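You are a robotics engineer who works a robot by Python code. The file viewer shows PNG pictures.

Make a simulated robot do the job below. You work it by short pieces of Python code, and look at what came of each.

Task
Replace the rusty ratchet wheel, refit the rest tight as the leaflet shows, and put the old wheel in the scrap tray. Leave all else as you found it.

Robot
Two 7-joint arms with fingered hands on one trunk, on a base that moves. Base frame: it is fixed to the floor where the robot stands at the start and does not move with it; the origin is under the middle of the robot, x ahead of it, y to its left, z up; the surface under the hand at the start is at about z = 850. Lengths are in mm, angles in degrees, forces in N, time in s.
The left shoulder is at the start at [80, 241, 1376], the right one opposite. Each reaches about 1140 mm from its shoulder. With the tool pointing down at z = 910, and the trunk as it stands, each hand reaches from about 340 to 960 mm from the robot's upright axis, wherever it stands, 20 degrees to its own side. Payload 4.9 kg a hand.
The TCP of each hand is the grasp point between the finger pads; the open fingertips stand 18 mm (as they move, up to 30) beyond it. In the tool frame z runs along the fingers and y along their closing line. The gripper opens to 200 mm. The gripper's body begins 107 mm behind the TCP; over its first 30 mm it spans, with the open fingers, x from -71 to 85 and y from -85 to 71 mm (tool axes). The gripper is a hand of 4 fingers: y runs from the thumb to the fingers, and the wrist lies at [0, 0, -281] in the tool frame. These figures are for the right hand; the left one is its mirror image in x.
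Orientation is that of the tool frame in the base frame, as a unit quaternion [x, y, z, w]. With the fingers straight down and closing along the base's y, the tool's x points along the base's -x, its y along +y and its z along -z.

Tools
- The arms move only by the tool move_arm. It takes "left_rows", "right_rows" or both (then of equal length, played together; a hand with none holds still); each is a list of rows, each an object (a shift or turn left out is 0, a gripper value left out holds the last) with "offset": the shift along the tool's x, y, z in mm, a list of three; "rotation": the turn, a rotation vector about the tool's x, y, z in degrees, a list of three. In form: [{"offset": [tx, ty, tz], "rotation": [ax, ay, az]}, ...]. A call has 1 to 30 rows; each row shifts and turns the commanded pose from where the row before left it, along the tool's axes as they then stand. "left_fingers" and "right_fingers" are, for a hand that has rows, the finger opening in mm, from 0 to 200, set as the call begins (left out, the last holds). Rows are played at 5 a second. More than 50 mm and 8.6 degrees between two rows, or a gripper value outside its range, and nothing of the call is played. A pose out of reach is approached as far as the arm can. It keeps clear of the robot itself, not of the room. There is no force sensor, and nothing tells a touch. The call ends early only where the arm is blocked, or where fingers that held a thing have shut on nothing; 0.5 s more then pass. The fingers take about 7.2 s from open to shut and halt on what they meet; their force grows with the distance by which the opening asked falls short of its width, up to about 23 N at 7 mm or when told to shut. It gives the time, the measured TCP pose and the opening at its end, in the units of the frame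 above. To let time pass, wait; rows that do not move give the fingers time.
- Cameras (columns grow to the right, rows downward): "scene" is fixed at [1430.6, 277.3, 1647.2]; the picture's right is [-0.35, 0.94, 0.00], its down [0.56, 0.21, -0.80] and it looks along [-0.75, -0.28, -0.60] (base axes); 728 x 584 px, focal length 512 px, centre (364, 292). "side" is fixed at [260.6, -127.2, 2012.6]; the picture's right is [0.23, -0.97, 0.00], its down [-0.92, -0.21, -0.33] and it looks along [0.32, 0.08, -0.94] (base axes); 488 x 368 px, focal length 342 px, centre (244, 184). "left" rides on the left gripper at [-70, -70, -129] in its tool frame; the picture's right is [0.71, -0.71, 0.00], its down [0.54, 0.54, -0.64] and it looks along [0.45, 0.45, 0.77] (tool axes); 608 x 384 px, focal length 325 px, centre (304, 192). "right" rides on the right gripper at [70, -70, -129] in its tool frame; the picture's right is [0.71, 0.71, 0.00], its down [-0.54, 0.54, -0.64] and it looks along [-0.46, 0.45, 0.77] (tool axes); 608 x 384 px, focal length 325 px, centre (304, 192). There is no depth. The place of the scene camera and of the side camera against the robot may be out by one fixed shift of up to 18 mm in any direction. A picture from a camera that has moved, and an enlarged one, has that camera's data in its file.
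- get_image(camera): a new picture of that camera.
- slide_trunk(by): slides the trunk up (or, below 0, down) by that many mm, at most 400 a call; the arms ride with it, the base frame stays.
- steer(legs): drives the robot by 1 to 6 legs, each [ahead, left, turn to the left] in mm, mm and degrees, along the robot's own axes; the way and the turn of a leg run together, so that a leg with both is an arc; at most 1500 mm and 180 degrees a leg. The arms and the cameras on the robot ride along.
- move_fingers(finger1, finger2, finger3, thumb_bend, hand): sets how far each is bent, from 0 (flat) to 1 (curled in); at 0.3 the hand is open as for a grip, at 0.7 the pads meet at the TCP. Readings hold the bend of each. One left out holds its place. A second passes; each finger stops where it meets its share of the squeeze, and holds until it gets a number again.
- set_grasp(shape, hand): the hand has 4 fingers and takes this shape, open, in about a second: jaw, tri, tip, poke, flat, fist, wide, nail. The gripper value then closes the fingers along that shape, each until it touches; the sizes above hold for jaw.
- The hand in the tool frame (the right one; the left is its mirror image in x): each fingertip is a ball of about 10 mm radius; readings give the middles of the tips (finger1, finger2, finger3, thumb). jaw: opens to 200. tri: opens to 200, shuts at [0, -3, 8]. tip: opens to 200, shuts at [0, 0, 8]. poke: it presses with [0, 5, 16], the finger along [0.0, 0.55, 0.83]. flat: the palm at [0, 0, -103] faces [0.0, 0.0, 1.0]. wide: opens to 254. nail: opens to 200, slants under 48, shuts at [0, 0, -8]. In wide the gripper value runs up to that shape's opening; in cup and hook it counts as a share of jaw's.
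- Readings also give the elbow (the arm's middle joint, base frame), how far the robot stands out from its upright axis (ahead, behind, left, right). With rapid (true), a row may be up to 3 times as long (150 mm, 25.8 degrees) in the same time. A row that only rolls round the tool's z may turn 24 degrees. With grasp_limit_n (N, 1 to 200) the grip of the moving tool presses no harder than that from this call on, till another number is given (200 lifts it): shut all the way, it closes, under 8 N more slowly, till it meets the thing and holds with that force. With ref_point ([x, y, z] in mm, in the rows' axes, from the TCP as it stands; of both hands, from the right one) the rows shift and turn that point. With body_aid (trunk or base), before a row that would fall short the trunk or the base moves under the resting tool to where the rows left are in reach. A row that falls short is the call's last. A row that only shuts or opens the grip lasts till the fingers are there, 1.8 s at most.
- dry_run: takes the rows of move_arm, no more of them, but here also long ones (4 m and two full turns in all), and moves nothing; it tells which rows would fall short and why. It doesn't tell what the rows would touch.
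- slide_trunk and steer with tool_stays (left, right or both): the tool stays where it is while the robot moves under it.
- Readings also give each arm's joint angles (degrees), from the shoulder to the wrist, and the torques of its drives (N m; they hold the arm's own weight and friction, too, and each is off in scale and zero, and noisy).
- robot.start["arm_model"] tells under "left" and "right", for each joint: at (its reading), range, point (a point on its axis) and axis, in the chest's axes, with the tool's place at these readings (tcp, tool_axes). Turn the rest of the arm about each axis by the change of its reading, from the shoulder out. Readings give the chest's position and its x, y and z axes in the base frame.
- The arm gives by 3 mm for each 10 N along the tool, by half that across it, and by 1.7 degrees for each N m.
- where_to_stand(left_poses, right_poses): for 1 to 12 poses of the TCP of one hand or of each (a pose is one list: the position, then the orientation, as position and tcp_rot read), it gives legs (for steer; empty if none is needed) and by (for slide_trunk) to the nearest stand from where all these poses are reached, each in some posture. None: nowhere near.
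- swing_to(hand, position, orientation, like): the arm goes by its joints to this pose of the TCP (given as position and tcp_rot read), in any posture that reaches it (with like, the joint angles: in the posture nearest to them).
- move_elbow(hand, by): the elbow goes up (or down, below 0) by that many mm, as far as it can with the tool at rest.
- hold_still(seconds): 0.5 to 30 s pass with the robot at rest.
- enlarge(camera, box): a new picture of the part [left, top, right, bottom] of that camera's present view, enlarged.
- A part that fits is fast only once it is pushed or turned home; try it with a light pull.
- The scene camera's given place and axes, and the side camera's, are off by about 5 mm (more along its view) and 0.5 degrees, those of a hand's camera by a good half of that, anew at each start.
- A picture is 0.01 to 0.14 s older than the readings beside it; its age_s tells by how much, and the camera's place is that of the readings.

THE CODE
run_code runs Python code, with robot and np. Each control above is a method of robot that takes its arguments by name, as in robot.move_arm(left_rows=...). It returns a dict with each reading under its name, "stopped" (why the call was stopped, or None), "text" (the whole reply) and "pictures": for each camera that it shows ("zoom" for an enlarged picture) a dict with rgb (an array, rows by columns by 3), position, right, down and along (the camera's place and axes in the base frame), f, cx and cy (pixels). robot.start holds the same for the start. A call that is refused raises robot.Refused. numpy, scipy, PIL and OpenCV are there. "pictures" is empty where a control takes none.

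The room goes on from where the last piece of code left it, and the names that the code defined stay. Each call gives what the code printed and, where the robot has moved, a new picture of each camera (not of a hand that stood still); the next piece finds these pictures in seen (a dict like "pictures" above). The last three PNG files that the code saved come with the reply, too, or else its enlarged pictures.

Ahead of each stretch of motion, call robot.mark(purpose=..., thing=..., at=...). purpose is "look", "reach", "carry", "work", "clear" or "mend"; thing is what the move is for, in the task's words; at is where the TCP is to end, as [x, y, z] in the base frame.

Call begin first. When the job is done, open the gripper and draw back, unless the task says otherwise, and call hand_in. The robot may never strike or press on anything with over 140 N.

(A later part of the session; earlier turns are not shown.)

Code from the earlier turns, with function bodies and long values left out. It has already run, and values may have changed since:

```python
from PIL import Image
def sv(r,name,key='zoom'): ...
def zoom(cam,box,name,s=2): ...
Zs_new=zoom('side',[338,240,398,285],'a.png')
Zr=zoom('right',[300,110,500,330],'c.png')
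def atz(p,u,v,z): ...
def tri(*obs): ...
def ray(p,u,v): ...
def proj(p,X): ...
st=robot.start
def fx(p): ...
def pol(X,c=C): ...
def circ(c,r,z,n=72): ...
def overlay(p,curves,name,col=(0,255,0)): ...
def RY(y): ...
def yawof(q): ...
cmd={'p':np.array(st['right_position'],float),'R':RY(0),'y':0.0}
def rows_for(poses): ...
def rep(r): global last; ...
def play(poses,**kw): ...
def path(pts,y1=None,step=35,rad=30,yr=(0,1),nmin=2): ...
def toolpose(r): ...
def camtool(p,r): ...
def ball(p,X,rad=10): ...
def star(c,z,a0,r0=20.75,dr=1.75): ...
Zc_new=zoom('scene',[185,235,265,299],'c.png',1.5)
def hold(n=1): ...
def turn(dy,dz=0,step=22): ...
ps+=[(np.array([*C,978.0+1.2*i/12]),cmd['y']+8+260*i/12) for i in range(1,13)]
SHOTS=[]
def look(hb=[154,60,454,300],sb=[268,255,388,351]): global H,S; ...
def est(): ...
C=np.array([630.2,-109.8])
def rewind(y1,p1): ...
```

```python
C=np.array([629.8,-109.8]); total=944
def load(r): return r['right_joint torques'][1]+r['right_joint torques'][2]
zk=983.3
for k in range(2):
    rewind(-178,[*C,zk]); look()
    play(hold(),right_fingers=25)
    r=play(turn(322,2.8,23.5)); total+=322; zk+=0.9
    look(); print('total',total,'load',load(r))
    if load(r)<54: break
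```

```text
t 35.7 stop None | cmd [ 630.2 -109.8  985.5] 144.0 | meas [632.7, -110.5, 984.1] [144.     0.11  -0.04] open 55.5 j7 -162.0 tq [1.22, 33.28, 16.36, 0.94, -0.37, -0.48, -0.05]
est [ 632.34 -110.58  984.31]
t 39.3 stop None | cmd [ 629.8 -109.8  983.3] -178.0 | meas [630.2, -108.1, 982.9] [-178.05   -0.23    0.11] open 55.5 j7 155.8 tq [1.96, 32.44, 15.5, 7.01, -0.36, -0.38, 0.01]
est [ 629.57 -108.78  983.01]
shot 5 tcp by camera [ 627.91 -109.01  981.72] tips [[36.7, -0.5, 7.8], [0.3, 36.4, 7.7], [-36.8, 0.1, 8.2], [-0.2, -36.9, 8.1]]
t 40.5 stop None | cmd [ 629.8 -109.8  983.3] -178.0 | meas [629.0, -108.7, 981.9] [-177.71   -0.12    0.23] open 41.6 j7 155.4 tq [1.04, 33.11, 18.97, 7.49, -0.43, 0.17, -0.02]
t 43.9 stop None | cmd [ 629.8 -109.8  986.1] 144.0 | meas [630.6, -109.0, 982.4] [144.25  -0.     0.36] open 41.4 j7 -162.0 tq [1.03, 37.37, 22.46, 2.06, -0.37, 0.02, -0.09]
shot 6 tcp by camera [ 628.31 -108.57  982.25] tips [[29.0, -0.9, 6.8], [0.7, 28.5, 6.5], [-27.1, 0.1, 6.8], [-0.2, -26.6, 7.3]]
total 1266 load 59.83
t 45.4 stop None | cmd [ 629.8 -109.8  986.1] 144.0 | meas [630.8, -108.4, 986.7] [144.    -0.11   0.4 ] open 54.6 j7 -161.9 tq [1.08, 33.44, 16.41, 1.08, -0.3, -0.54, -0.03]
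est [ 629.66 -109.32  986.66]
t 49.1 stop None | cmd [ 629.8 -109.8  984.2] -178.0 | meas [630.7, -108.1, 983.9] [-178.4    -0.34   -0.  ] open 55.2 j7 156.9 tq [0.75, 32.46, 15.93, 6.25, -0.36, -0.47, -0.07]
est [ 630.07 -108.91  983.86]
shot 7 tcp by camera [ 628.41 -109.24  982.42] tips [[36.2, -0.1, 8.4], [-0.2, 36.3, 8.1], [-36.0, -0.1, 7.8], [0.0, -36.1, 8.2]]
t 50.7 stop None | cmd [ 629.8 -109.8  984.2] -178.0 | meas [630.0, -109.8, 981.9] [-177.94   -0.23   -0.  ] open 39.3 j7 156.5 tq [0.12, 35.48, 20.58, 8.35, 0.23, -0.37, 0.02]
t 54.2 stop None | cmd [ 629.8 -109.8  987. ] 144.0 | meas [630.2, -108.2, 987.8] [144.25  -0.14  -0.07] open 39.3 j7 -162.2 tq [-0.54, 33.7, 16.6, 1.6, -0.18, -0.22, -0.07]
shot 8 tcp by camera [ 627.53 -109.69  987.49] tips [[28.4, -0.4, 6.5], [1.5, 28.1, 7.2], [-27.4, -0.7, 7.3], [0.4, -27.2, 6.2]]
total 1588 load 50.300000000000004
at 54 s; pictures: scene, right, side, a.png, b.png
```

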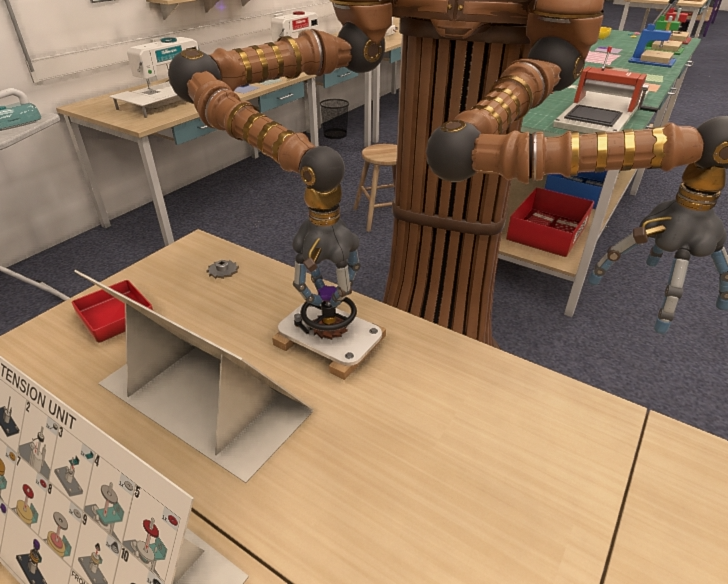

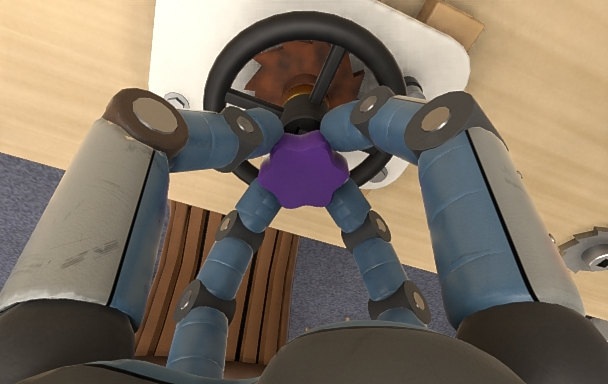

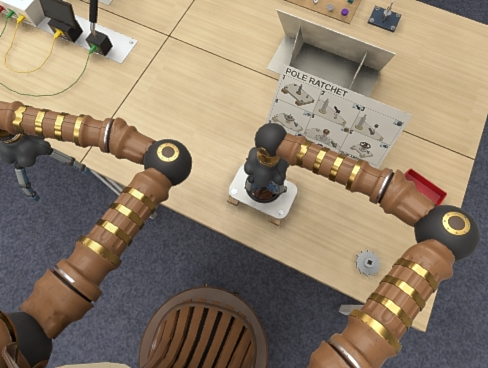

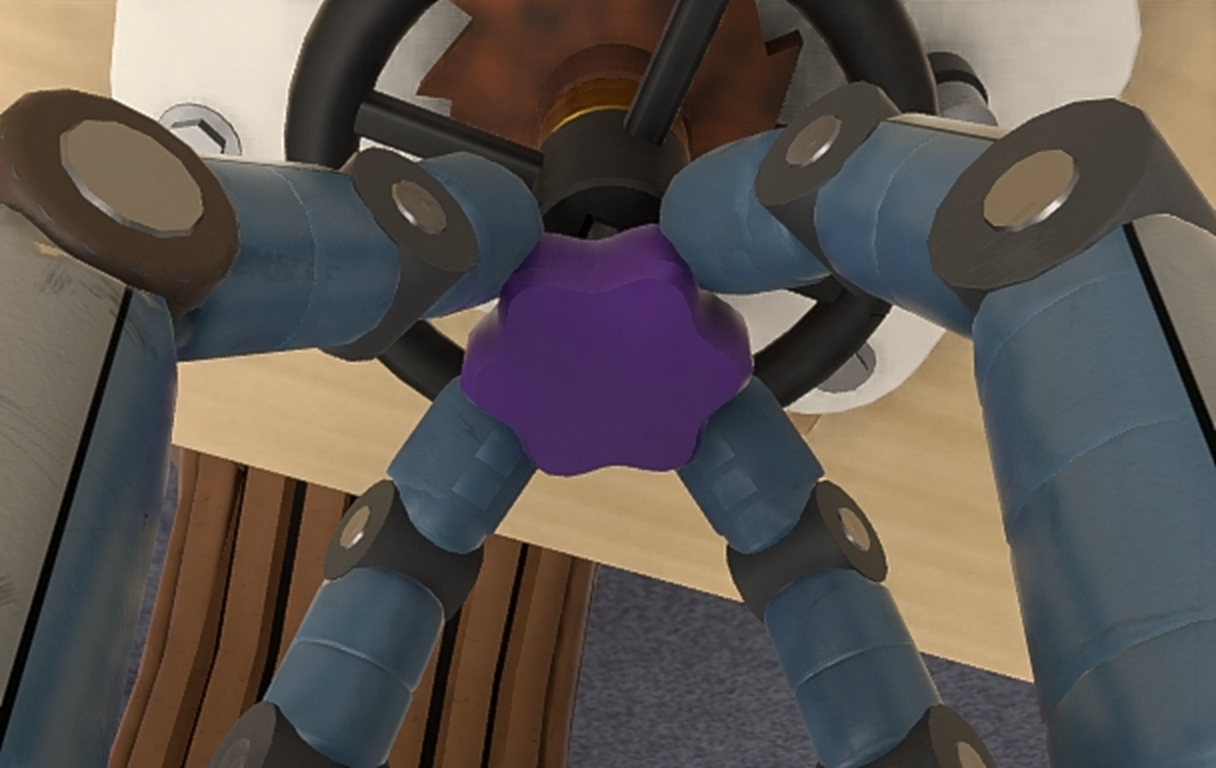

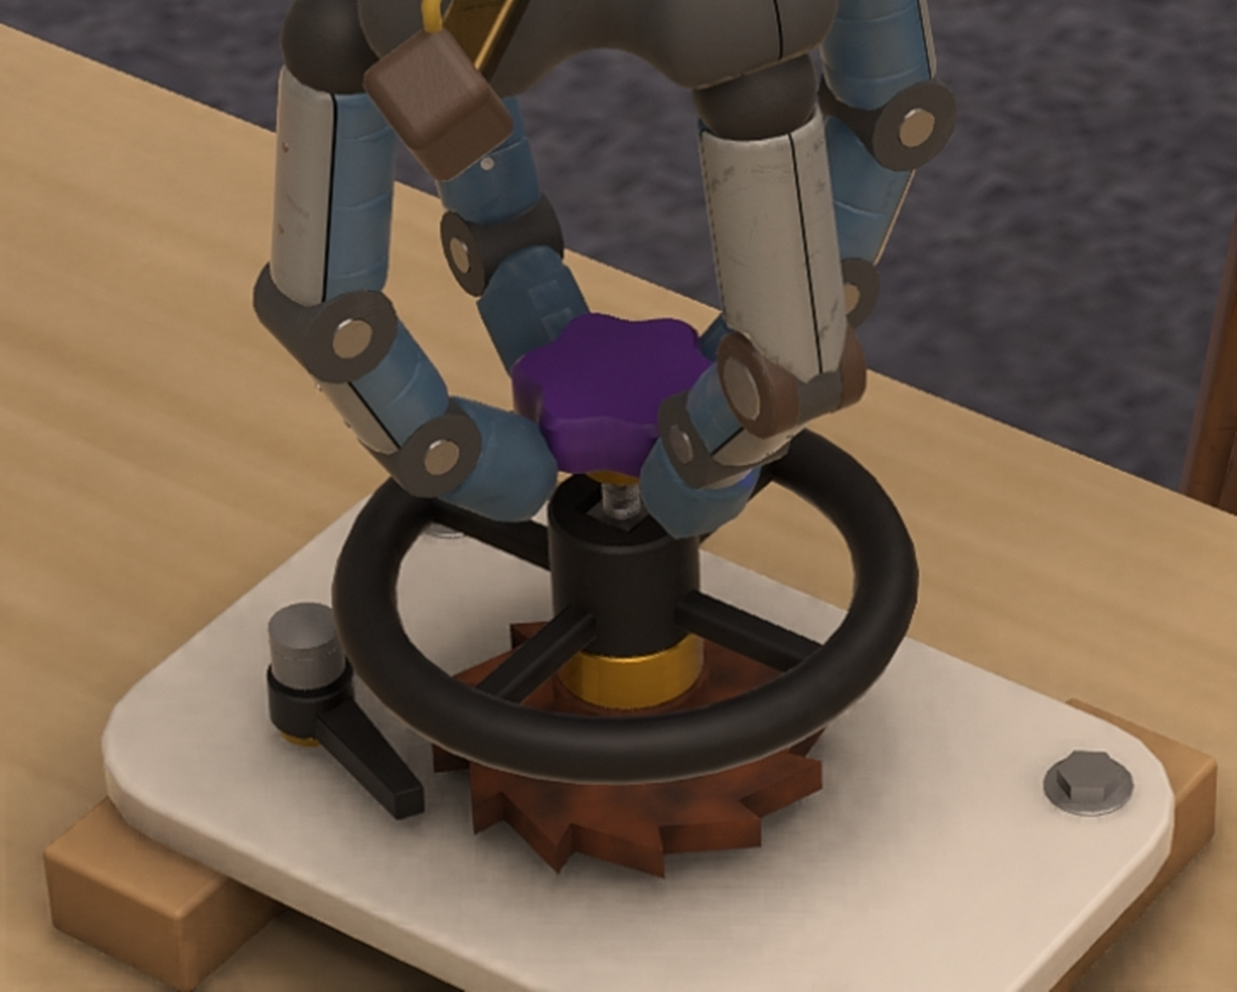

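```python
sd=fx(st['pictures']['side'])
print('table edge',[atz(sd,u,v,850)[:2] for u,v in [(200,222),(300,270.5),(425,330)]])
print('leaflet low',[atz(sd,u,v,850)[:2] for u,v in [(261,141),(335,173)]], atz(Zr,328,640,850),atz(Zr,0,337,850))
print('leaflet top',tri((sd,412,114),(fx(st['pictures']['scene']),75,271)),tri((sd,284,64.5),(fx(st['pictures']['scene']),240,360)))
sdn=fx(seen['side'])
Q=[tri((fx(Zs_new),*a),(fx(Zc_new),*b)) for a,b in [((492,319),(504,413)),((564,346),(448,392)),((545,417),(498,357)),((473,389),(555,377)),((491,161),(416,571)),((597,201),(328,540)),((678,291),(291,486)),((274,352),(716,481))]]
for q in Q: print(q)
KP=np.array([520,-282.]); SP=np.array([505,-385.]); WP=np.array([640,-345.])
ov=zoom('side',[210,130,430,330],'a.png',2)
overlay(fx(ov),[circ(KP,22,850),circ(SP,16,850),circ(WP,63,850)],'a.png')
```

```text
table edge [array([478.58,  75.84]), array([ 396.31, -287.11]), array([ 306.75, -696.43])]
leaflet low [array([828.  , -63.45]), array([ 763.16, -350.78])] [828.47 -60.67 850.  ] [ 779.92 -282.22  850.  ]
leaflet top (array([ 885.06, -496.58, 1111.71]), [1.4, 1.4]) (array([ 976.74,  -92.23, 1108.65]), [1.14, 1.14])
(array([ 478.35, -494.53,  871.35]), [0.12, 0.12])
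(array([ 476.21, -508.95,  871.65]), [0.06, 0.06])
(array([ 461.54, -506.9 ,  871.43]), [0.16, 0.16])
(array([ 463.73, -492.29,  871.41]), [0.08, 0.08])
(array([ 513.04, -495.41,  855.79]), [0.33, 0.33])
(array([ 509.94, -517.59,  855.68]), [0.14, 0.14])
(array([ 495.74, -535.89,  855.03]), [0.05, 0.05])
(array([ 464.89, -457.24,  855.53]), [0.02, 0.02])
at 54 s; pictures: a.png
```

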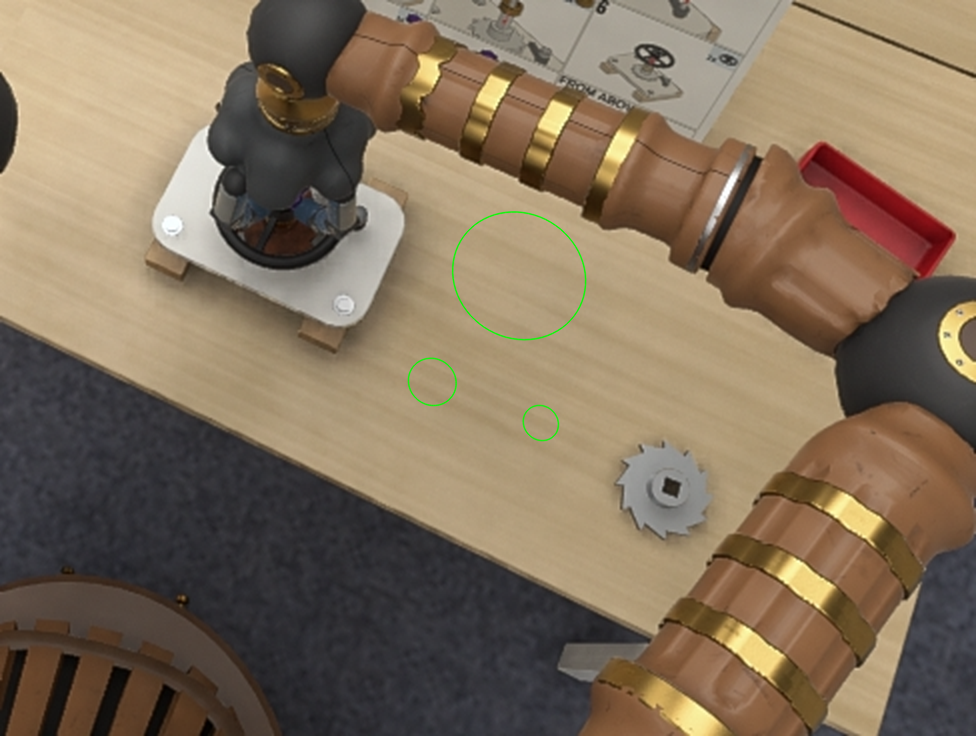

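```python
KP=np.array([505,-280.]); SP=np.array([490,-385.]); WP=np.array([635,-350.])
def sync(w=0.7):
    e=est(); cmd['p']=(1-w)*cmd['p']+w*e; print('est',e); return e
sync(); p=cmd['p'].copy()
robot.mark(purpose='carry',thing='knob',at=[*KP,870])
up=[(p+[0,0,d],cmd['y']) for d in (4,11)]
sv_=dict(cmd); cmd['p']=up[-1][0]
ps=up+path([[p[0],p[1],1022],[*KP,985],[*KP,880]],95,step=38,rad=70,yr=(0.1,0.9)); cmd.update(sv_)
r=play(ps); sync()
def sbox(X,w=120):
    u,v=proj(fx(st['pictures']['scene']),X); return [int(u-w/2),int(v-0.4*w),int(u-w/2)+w,int(v-0.4*w)+int(0.8*w)]
look(sb=sbox([*KP,880]))
```

```text
est [ 629.12 -109.44  988.34]
t 57.9 stop None | cmd [ 505. -280.  880.] 95.0 | meas [505.7, -280.3, 878.8] [94.94 -0.18  0.32] open 39.8 j7 -119.0 tq [0.8, 28.91, 14.14, 6.17, -0.25, -0.5, -0.03]
est [ 504.29 -280.35  879.45]
shot 9 tcp by camera [ 503.28 -279.36  878.7 ] tips [[27.2, -1.2, 7.8], [-0.1, 28.0, 7.1], [-27.2, -0.7, 6.4], [0.4, -27.2, 6.2]]
at 58 s; pictures: scene, right, side, a.png, b.png
```

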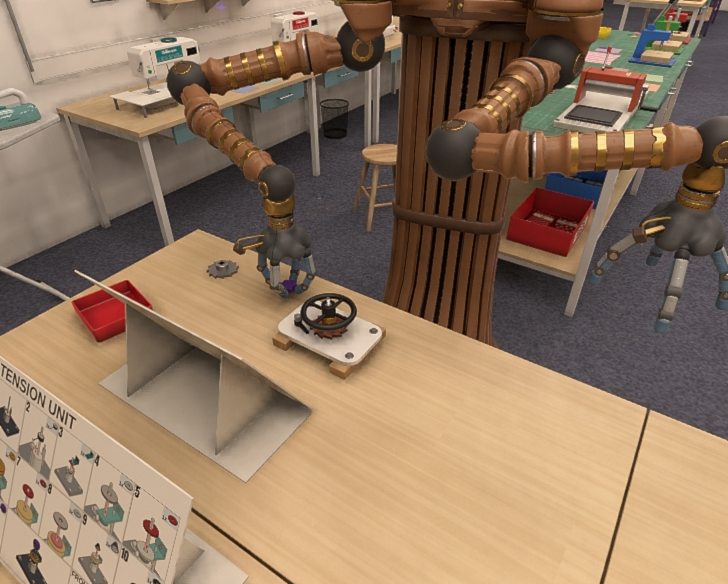

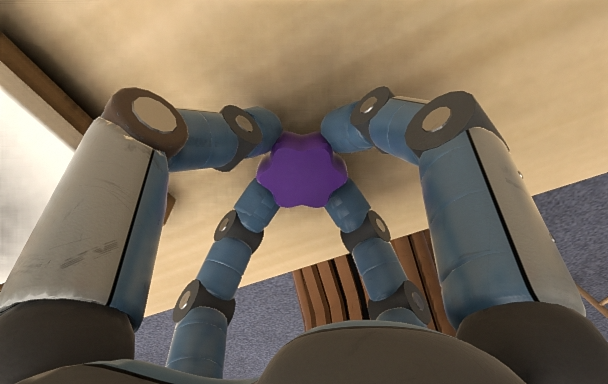

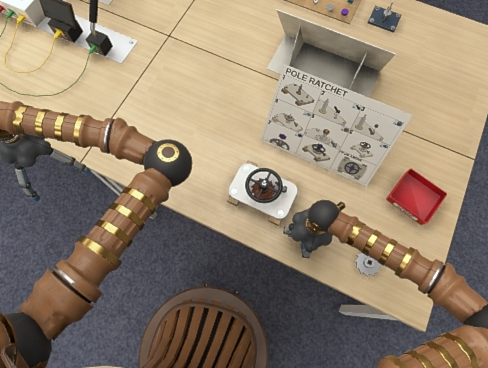

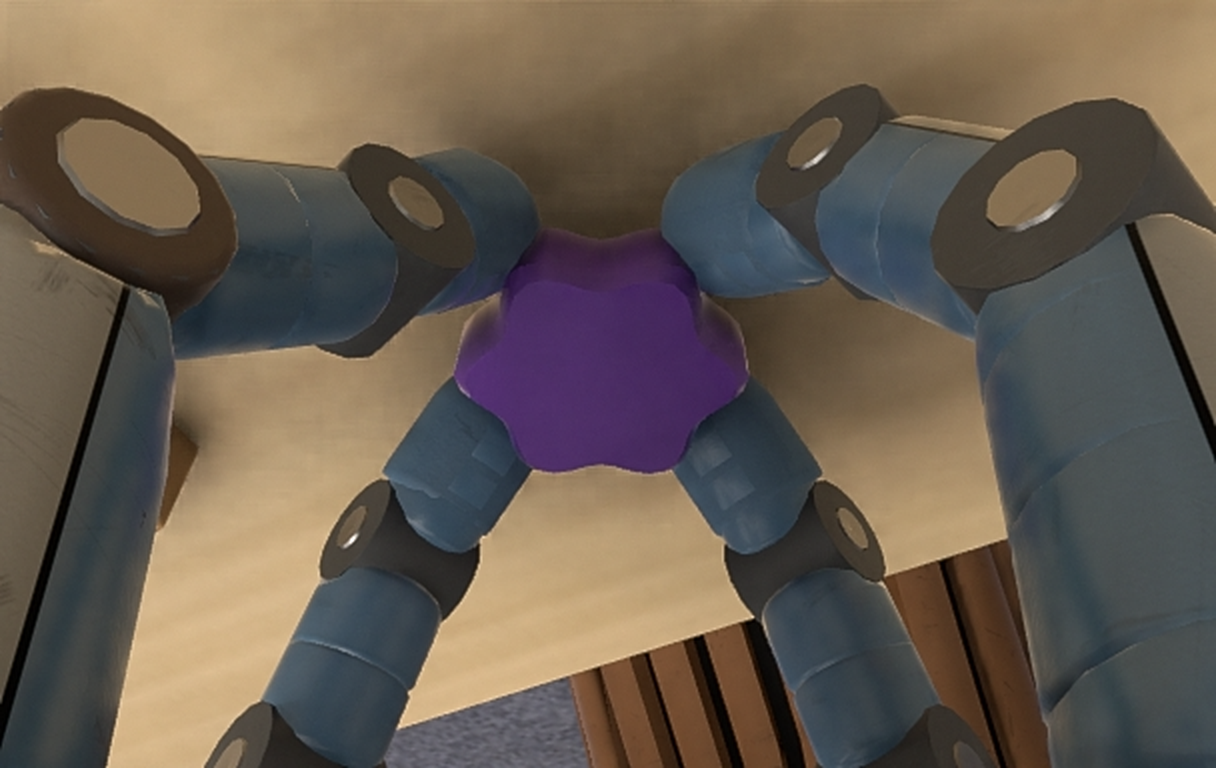

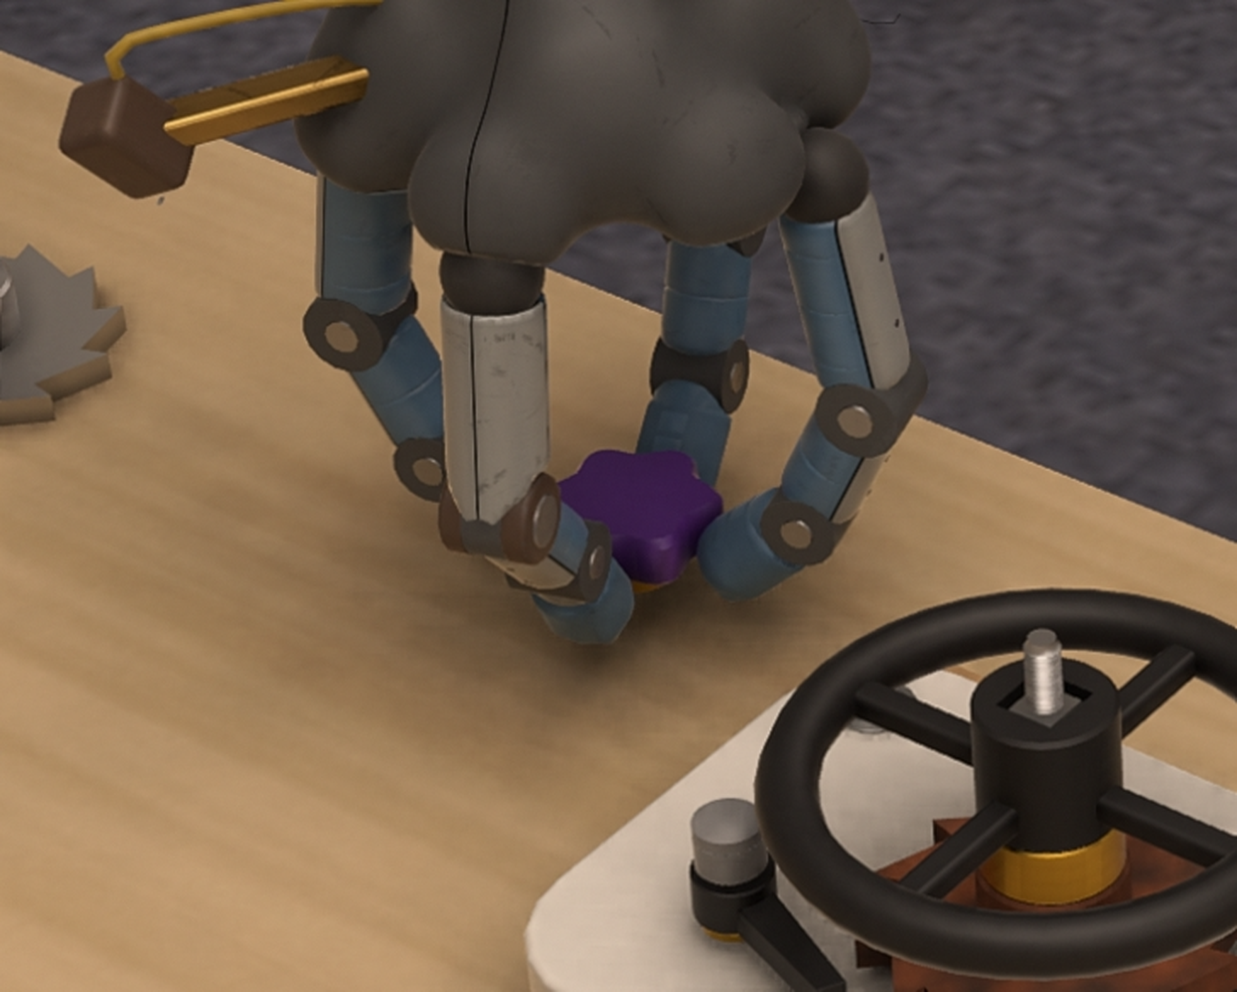

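```python
def down(z,step=4,xy=None):
    p0=cmd['p'].copy(); p1=np.array([*(p0[:2] if xy is None else xy),z]); n=max(1,int(np.ceil(np.linalg.norm(p1-p0)/step)))
    return [(p0+(p1-p0)*i/n,cmd['y']) for i in range(1,n+1)]
r=play(down(869.0)); print(load(r),est())
Zs2=zoom('side',[222,160,302,220],'a.png',2.5)
Zc2=zoom('scene',[268,282,388,378],'b.png',1.7)
```

```text
t 58.8 stop None | cmd [ 504.5  -280.25  869.  ] 95.0 | meas [505.8, -280.5, 869.3] [94.94 -0.18  0.32] open 39.8 j7 -119.1 tq [1.37, 28.92, 13.31, 7.17, -0.13, -0.44, -0.06]
42.230000000000004 [ 504.09 -280.5   869.45]
at 59 s; pictures: scene, right, side, a.png, b.png
```

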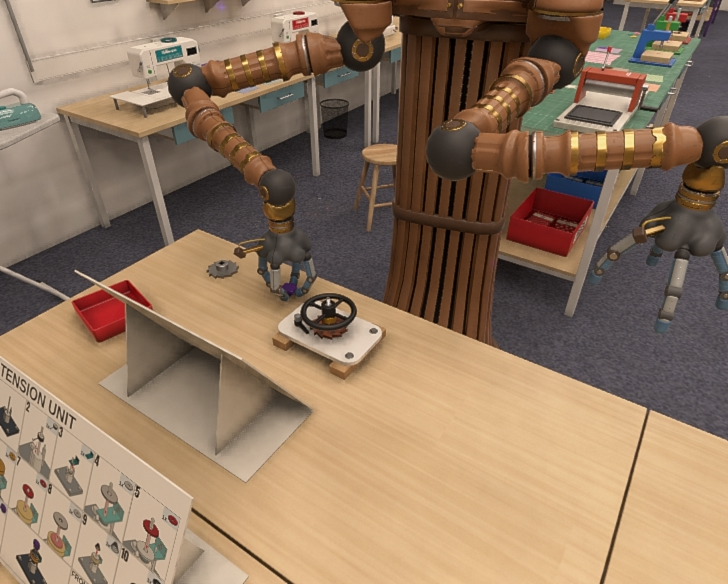

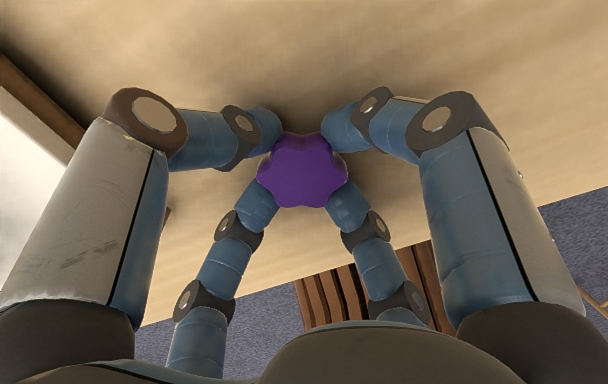

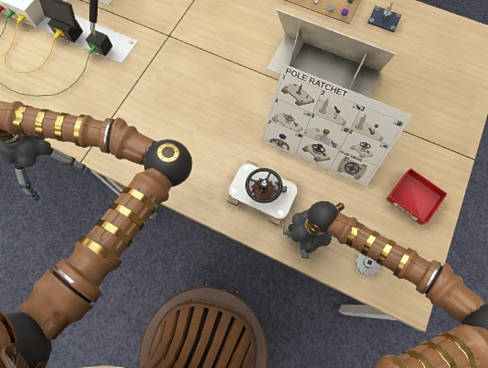

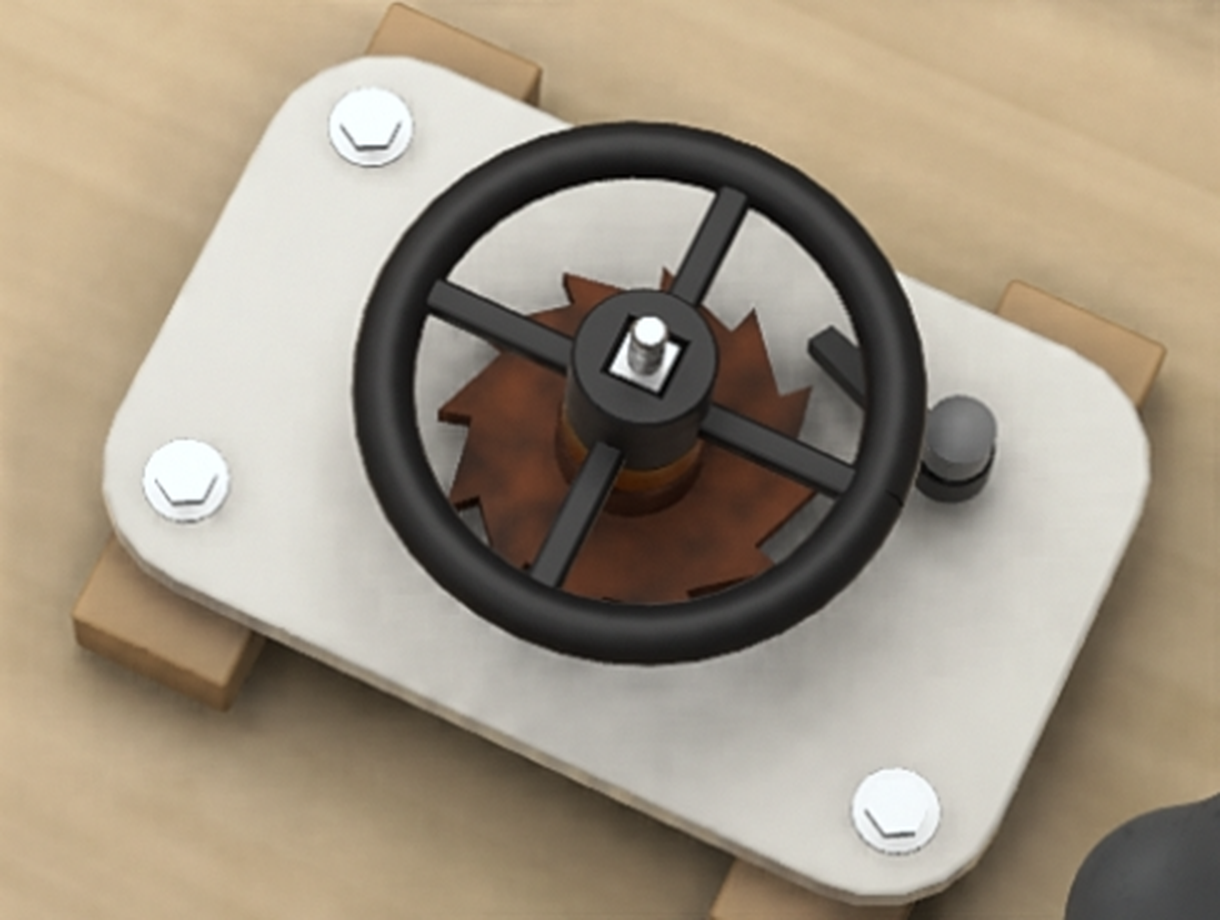

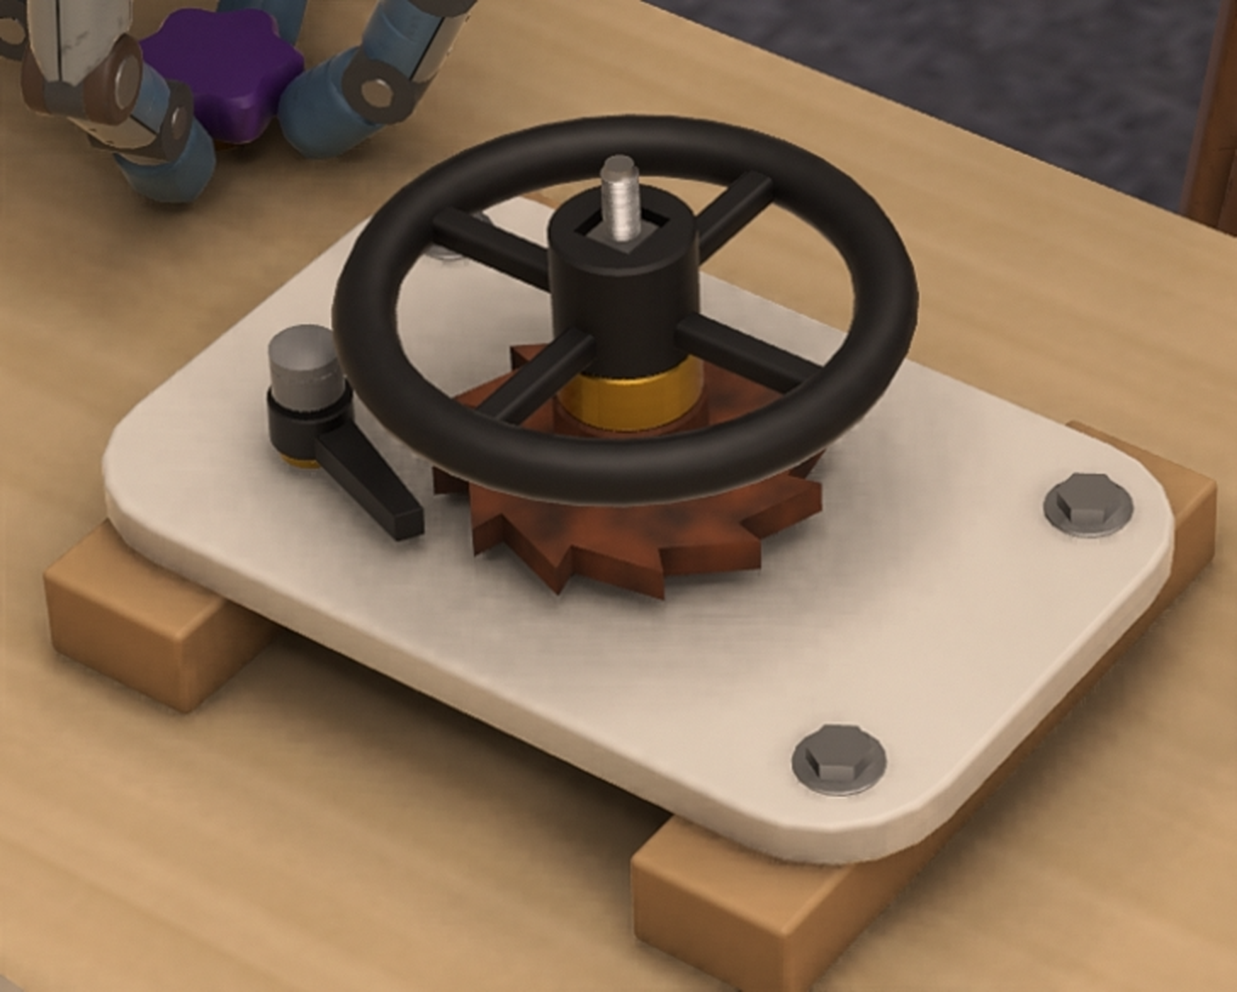

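```python
r=play(down(867.5)); print(load(r),est())
look(sb=sbox([*KP,880]))
print('stud top',tri((fx(Zs2),650,330),(fx(Zc2),619,163)))
Q=[tri((fx(Zs2),*a),(fx(Zc2),*b))[0] for a,b in [((631,314),(627,252)),((688,340),(576,231)),((660,395),(619,197)),((604,370),(670,218))]]; q=np.mean(Q,0); print(q,[pol(x,q[:2]) for x in Q])
print([pol(atz(fx(Zs2),u,v,q[2]),atz(fx(Zs2),646,355,q[2])[:2]) for u,v in [(631,314),(688,340),(660,395),(604,370)]])
```

```text
t 59.4 stop None | cmd [ 504.5  -280.25  867.5 ] 95.0 | meas [505.7, -280.6, 869.1] [94.94 -0.17  0.15] open 39.8 j7 -119.1 tq [0.83, 27.26, 12.18, 5.59, -0.2, -0.7, -0.03]
39.44 [ 504.02 -280.59  869.2 ]
shot 10 tcp by camera [ 502.75 -279.54  867.9 ] tips [[27.2, -1.2, 7.8], [1.5, 26.6, 7.2], [-27.4, -0.1, 7.1], [0.4, -27.2, 6.2]]
stud top (array([ 628.99, -111.23,  971.36]), [1.07, 1.07])
[ 629.15 -111.09  955.28] [(9.6, 29.9), (9.8, -56.8), (9.5, -150.3), (9.8, 123.9)]
[(9.8, 31.1), (9.6, -56.3), (9.4, -149.7), (9.6, 123.7)]
at 59 s; pictures: scene, side, a.png, b.png
```

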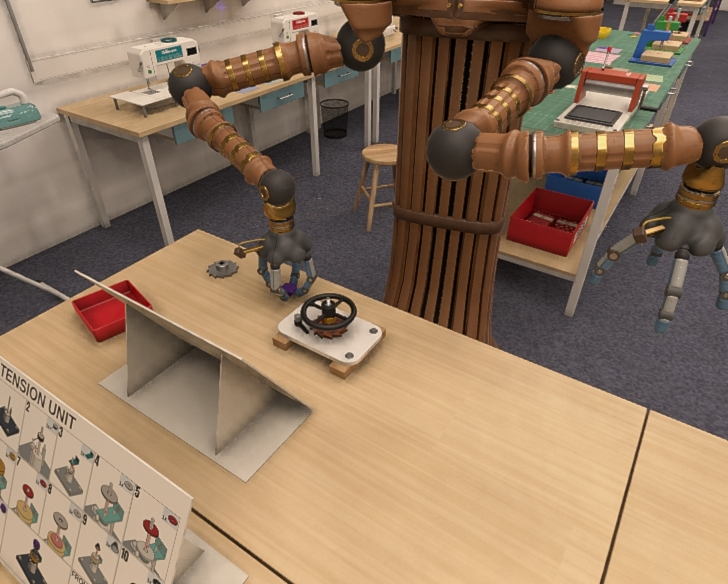

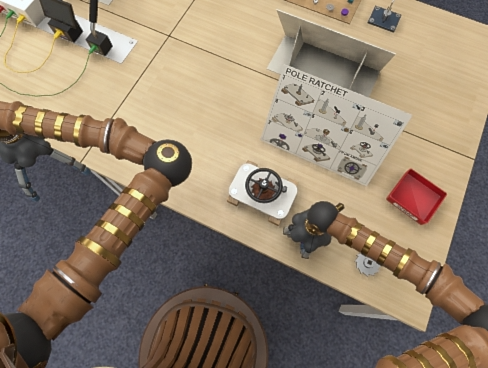

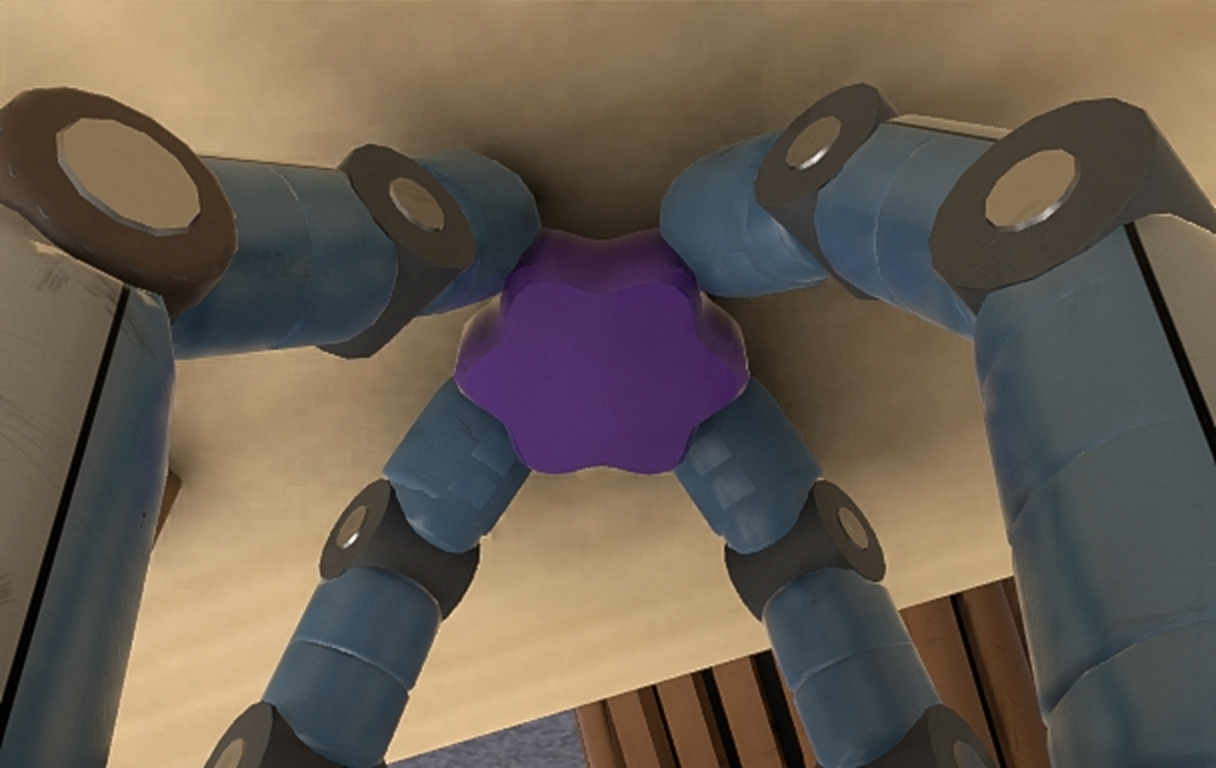

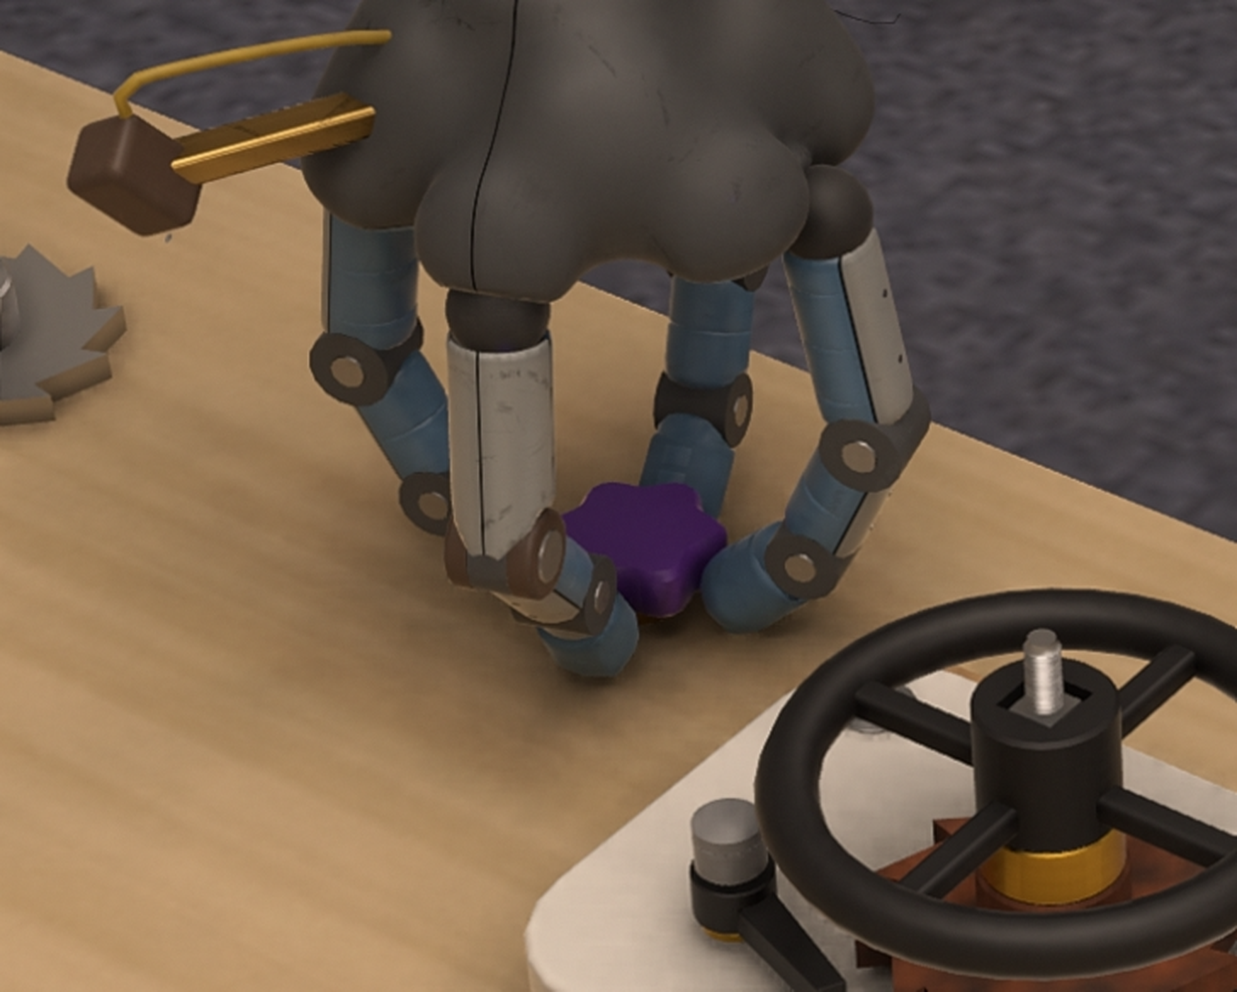

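```python
robot.mark(purpose='clear',thing='knob',at=[*KP,905])
play(hold(),right_fingers=57); KPOS=sync(); look(sb=sbox([*KP,880])); KSHOT=SHOTS[-1]
Image.open('a.png').save('c.png')
robot.mark(purpose='reach',thing='handwheel',at=[*C,954])
p=cmd['p'].copy()
r=play(path([[p[0],p[1],1000],[*C,1025],[*C,954]],45,step=38,rad=50,yr=(0.2,0.8)))
sync(); look()
```

```text
t 60.9 stop None | cmd [ 504.5  -280.25  867.5 ] 95.0 | meas [505.6, -280.9, 867.5] [94.94 -0.17  0.15] open 59.3 j7 -119.1 tq [1.28, 28.64, 14.23, 5.76, -0.53, -0.47, -0.12]
est [ 504.52 -280.34  867.55]
shot 11 tcp by camera [ 503.85 -278.74  866.2 ] tips [[32.5, 0.1, 4.0], [-0.6, 30.9, 4.8], [-30.9, 0.4, 3.6], [0.5, -33.8, 6.4]]
t 64.3 stop None | cmd [ 629.8 -109.8  954. ] 45.0 | meas [631.2, -109.4, 953.2] [45.18  0.    0.  ] open 57.2 j7 -64.1 tq [0.87, 32.59, 16.28, 3.92, -0.35, -0.57, 0.0]
est [ 629.32 -109.23  952.55]
shot 12 tcp by camera [ 628.49 -108.71  950.5 ] tips [[37.9, -0.4, 8.3], [-0.3, 37.5, 8.4], [-37.9, 0.1, 8.2], [0.1, -38.8, 8.2]]
at 64 s; pictures: scene, right, side, c.png, a.png, b.png
```

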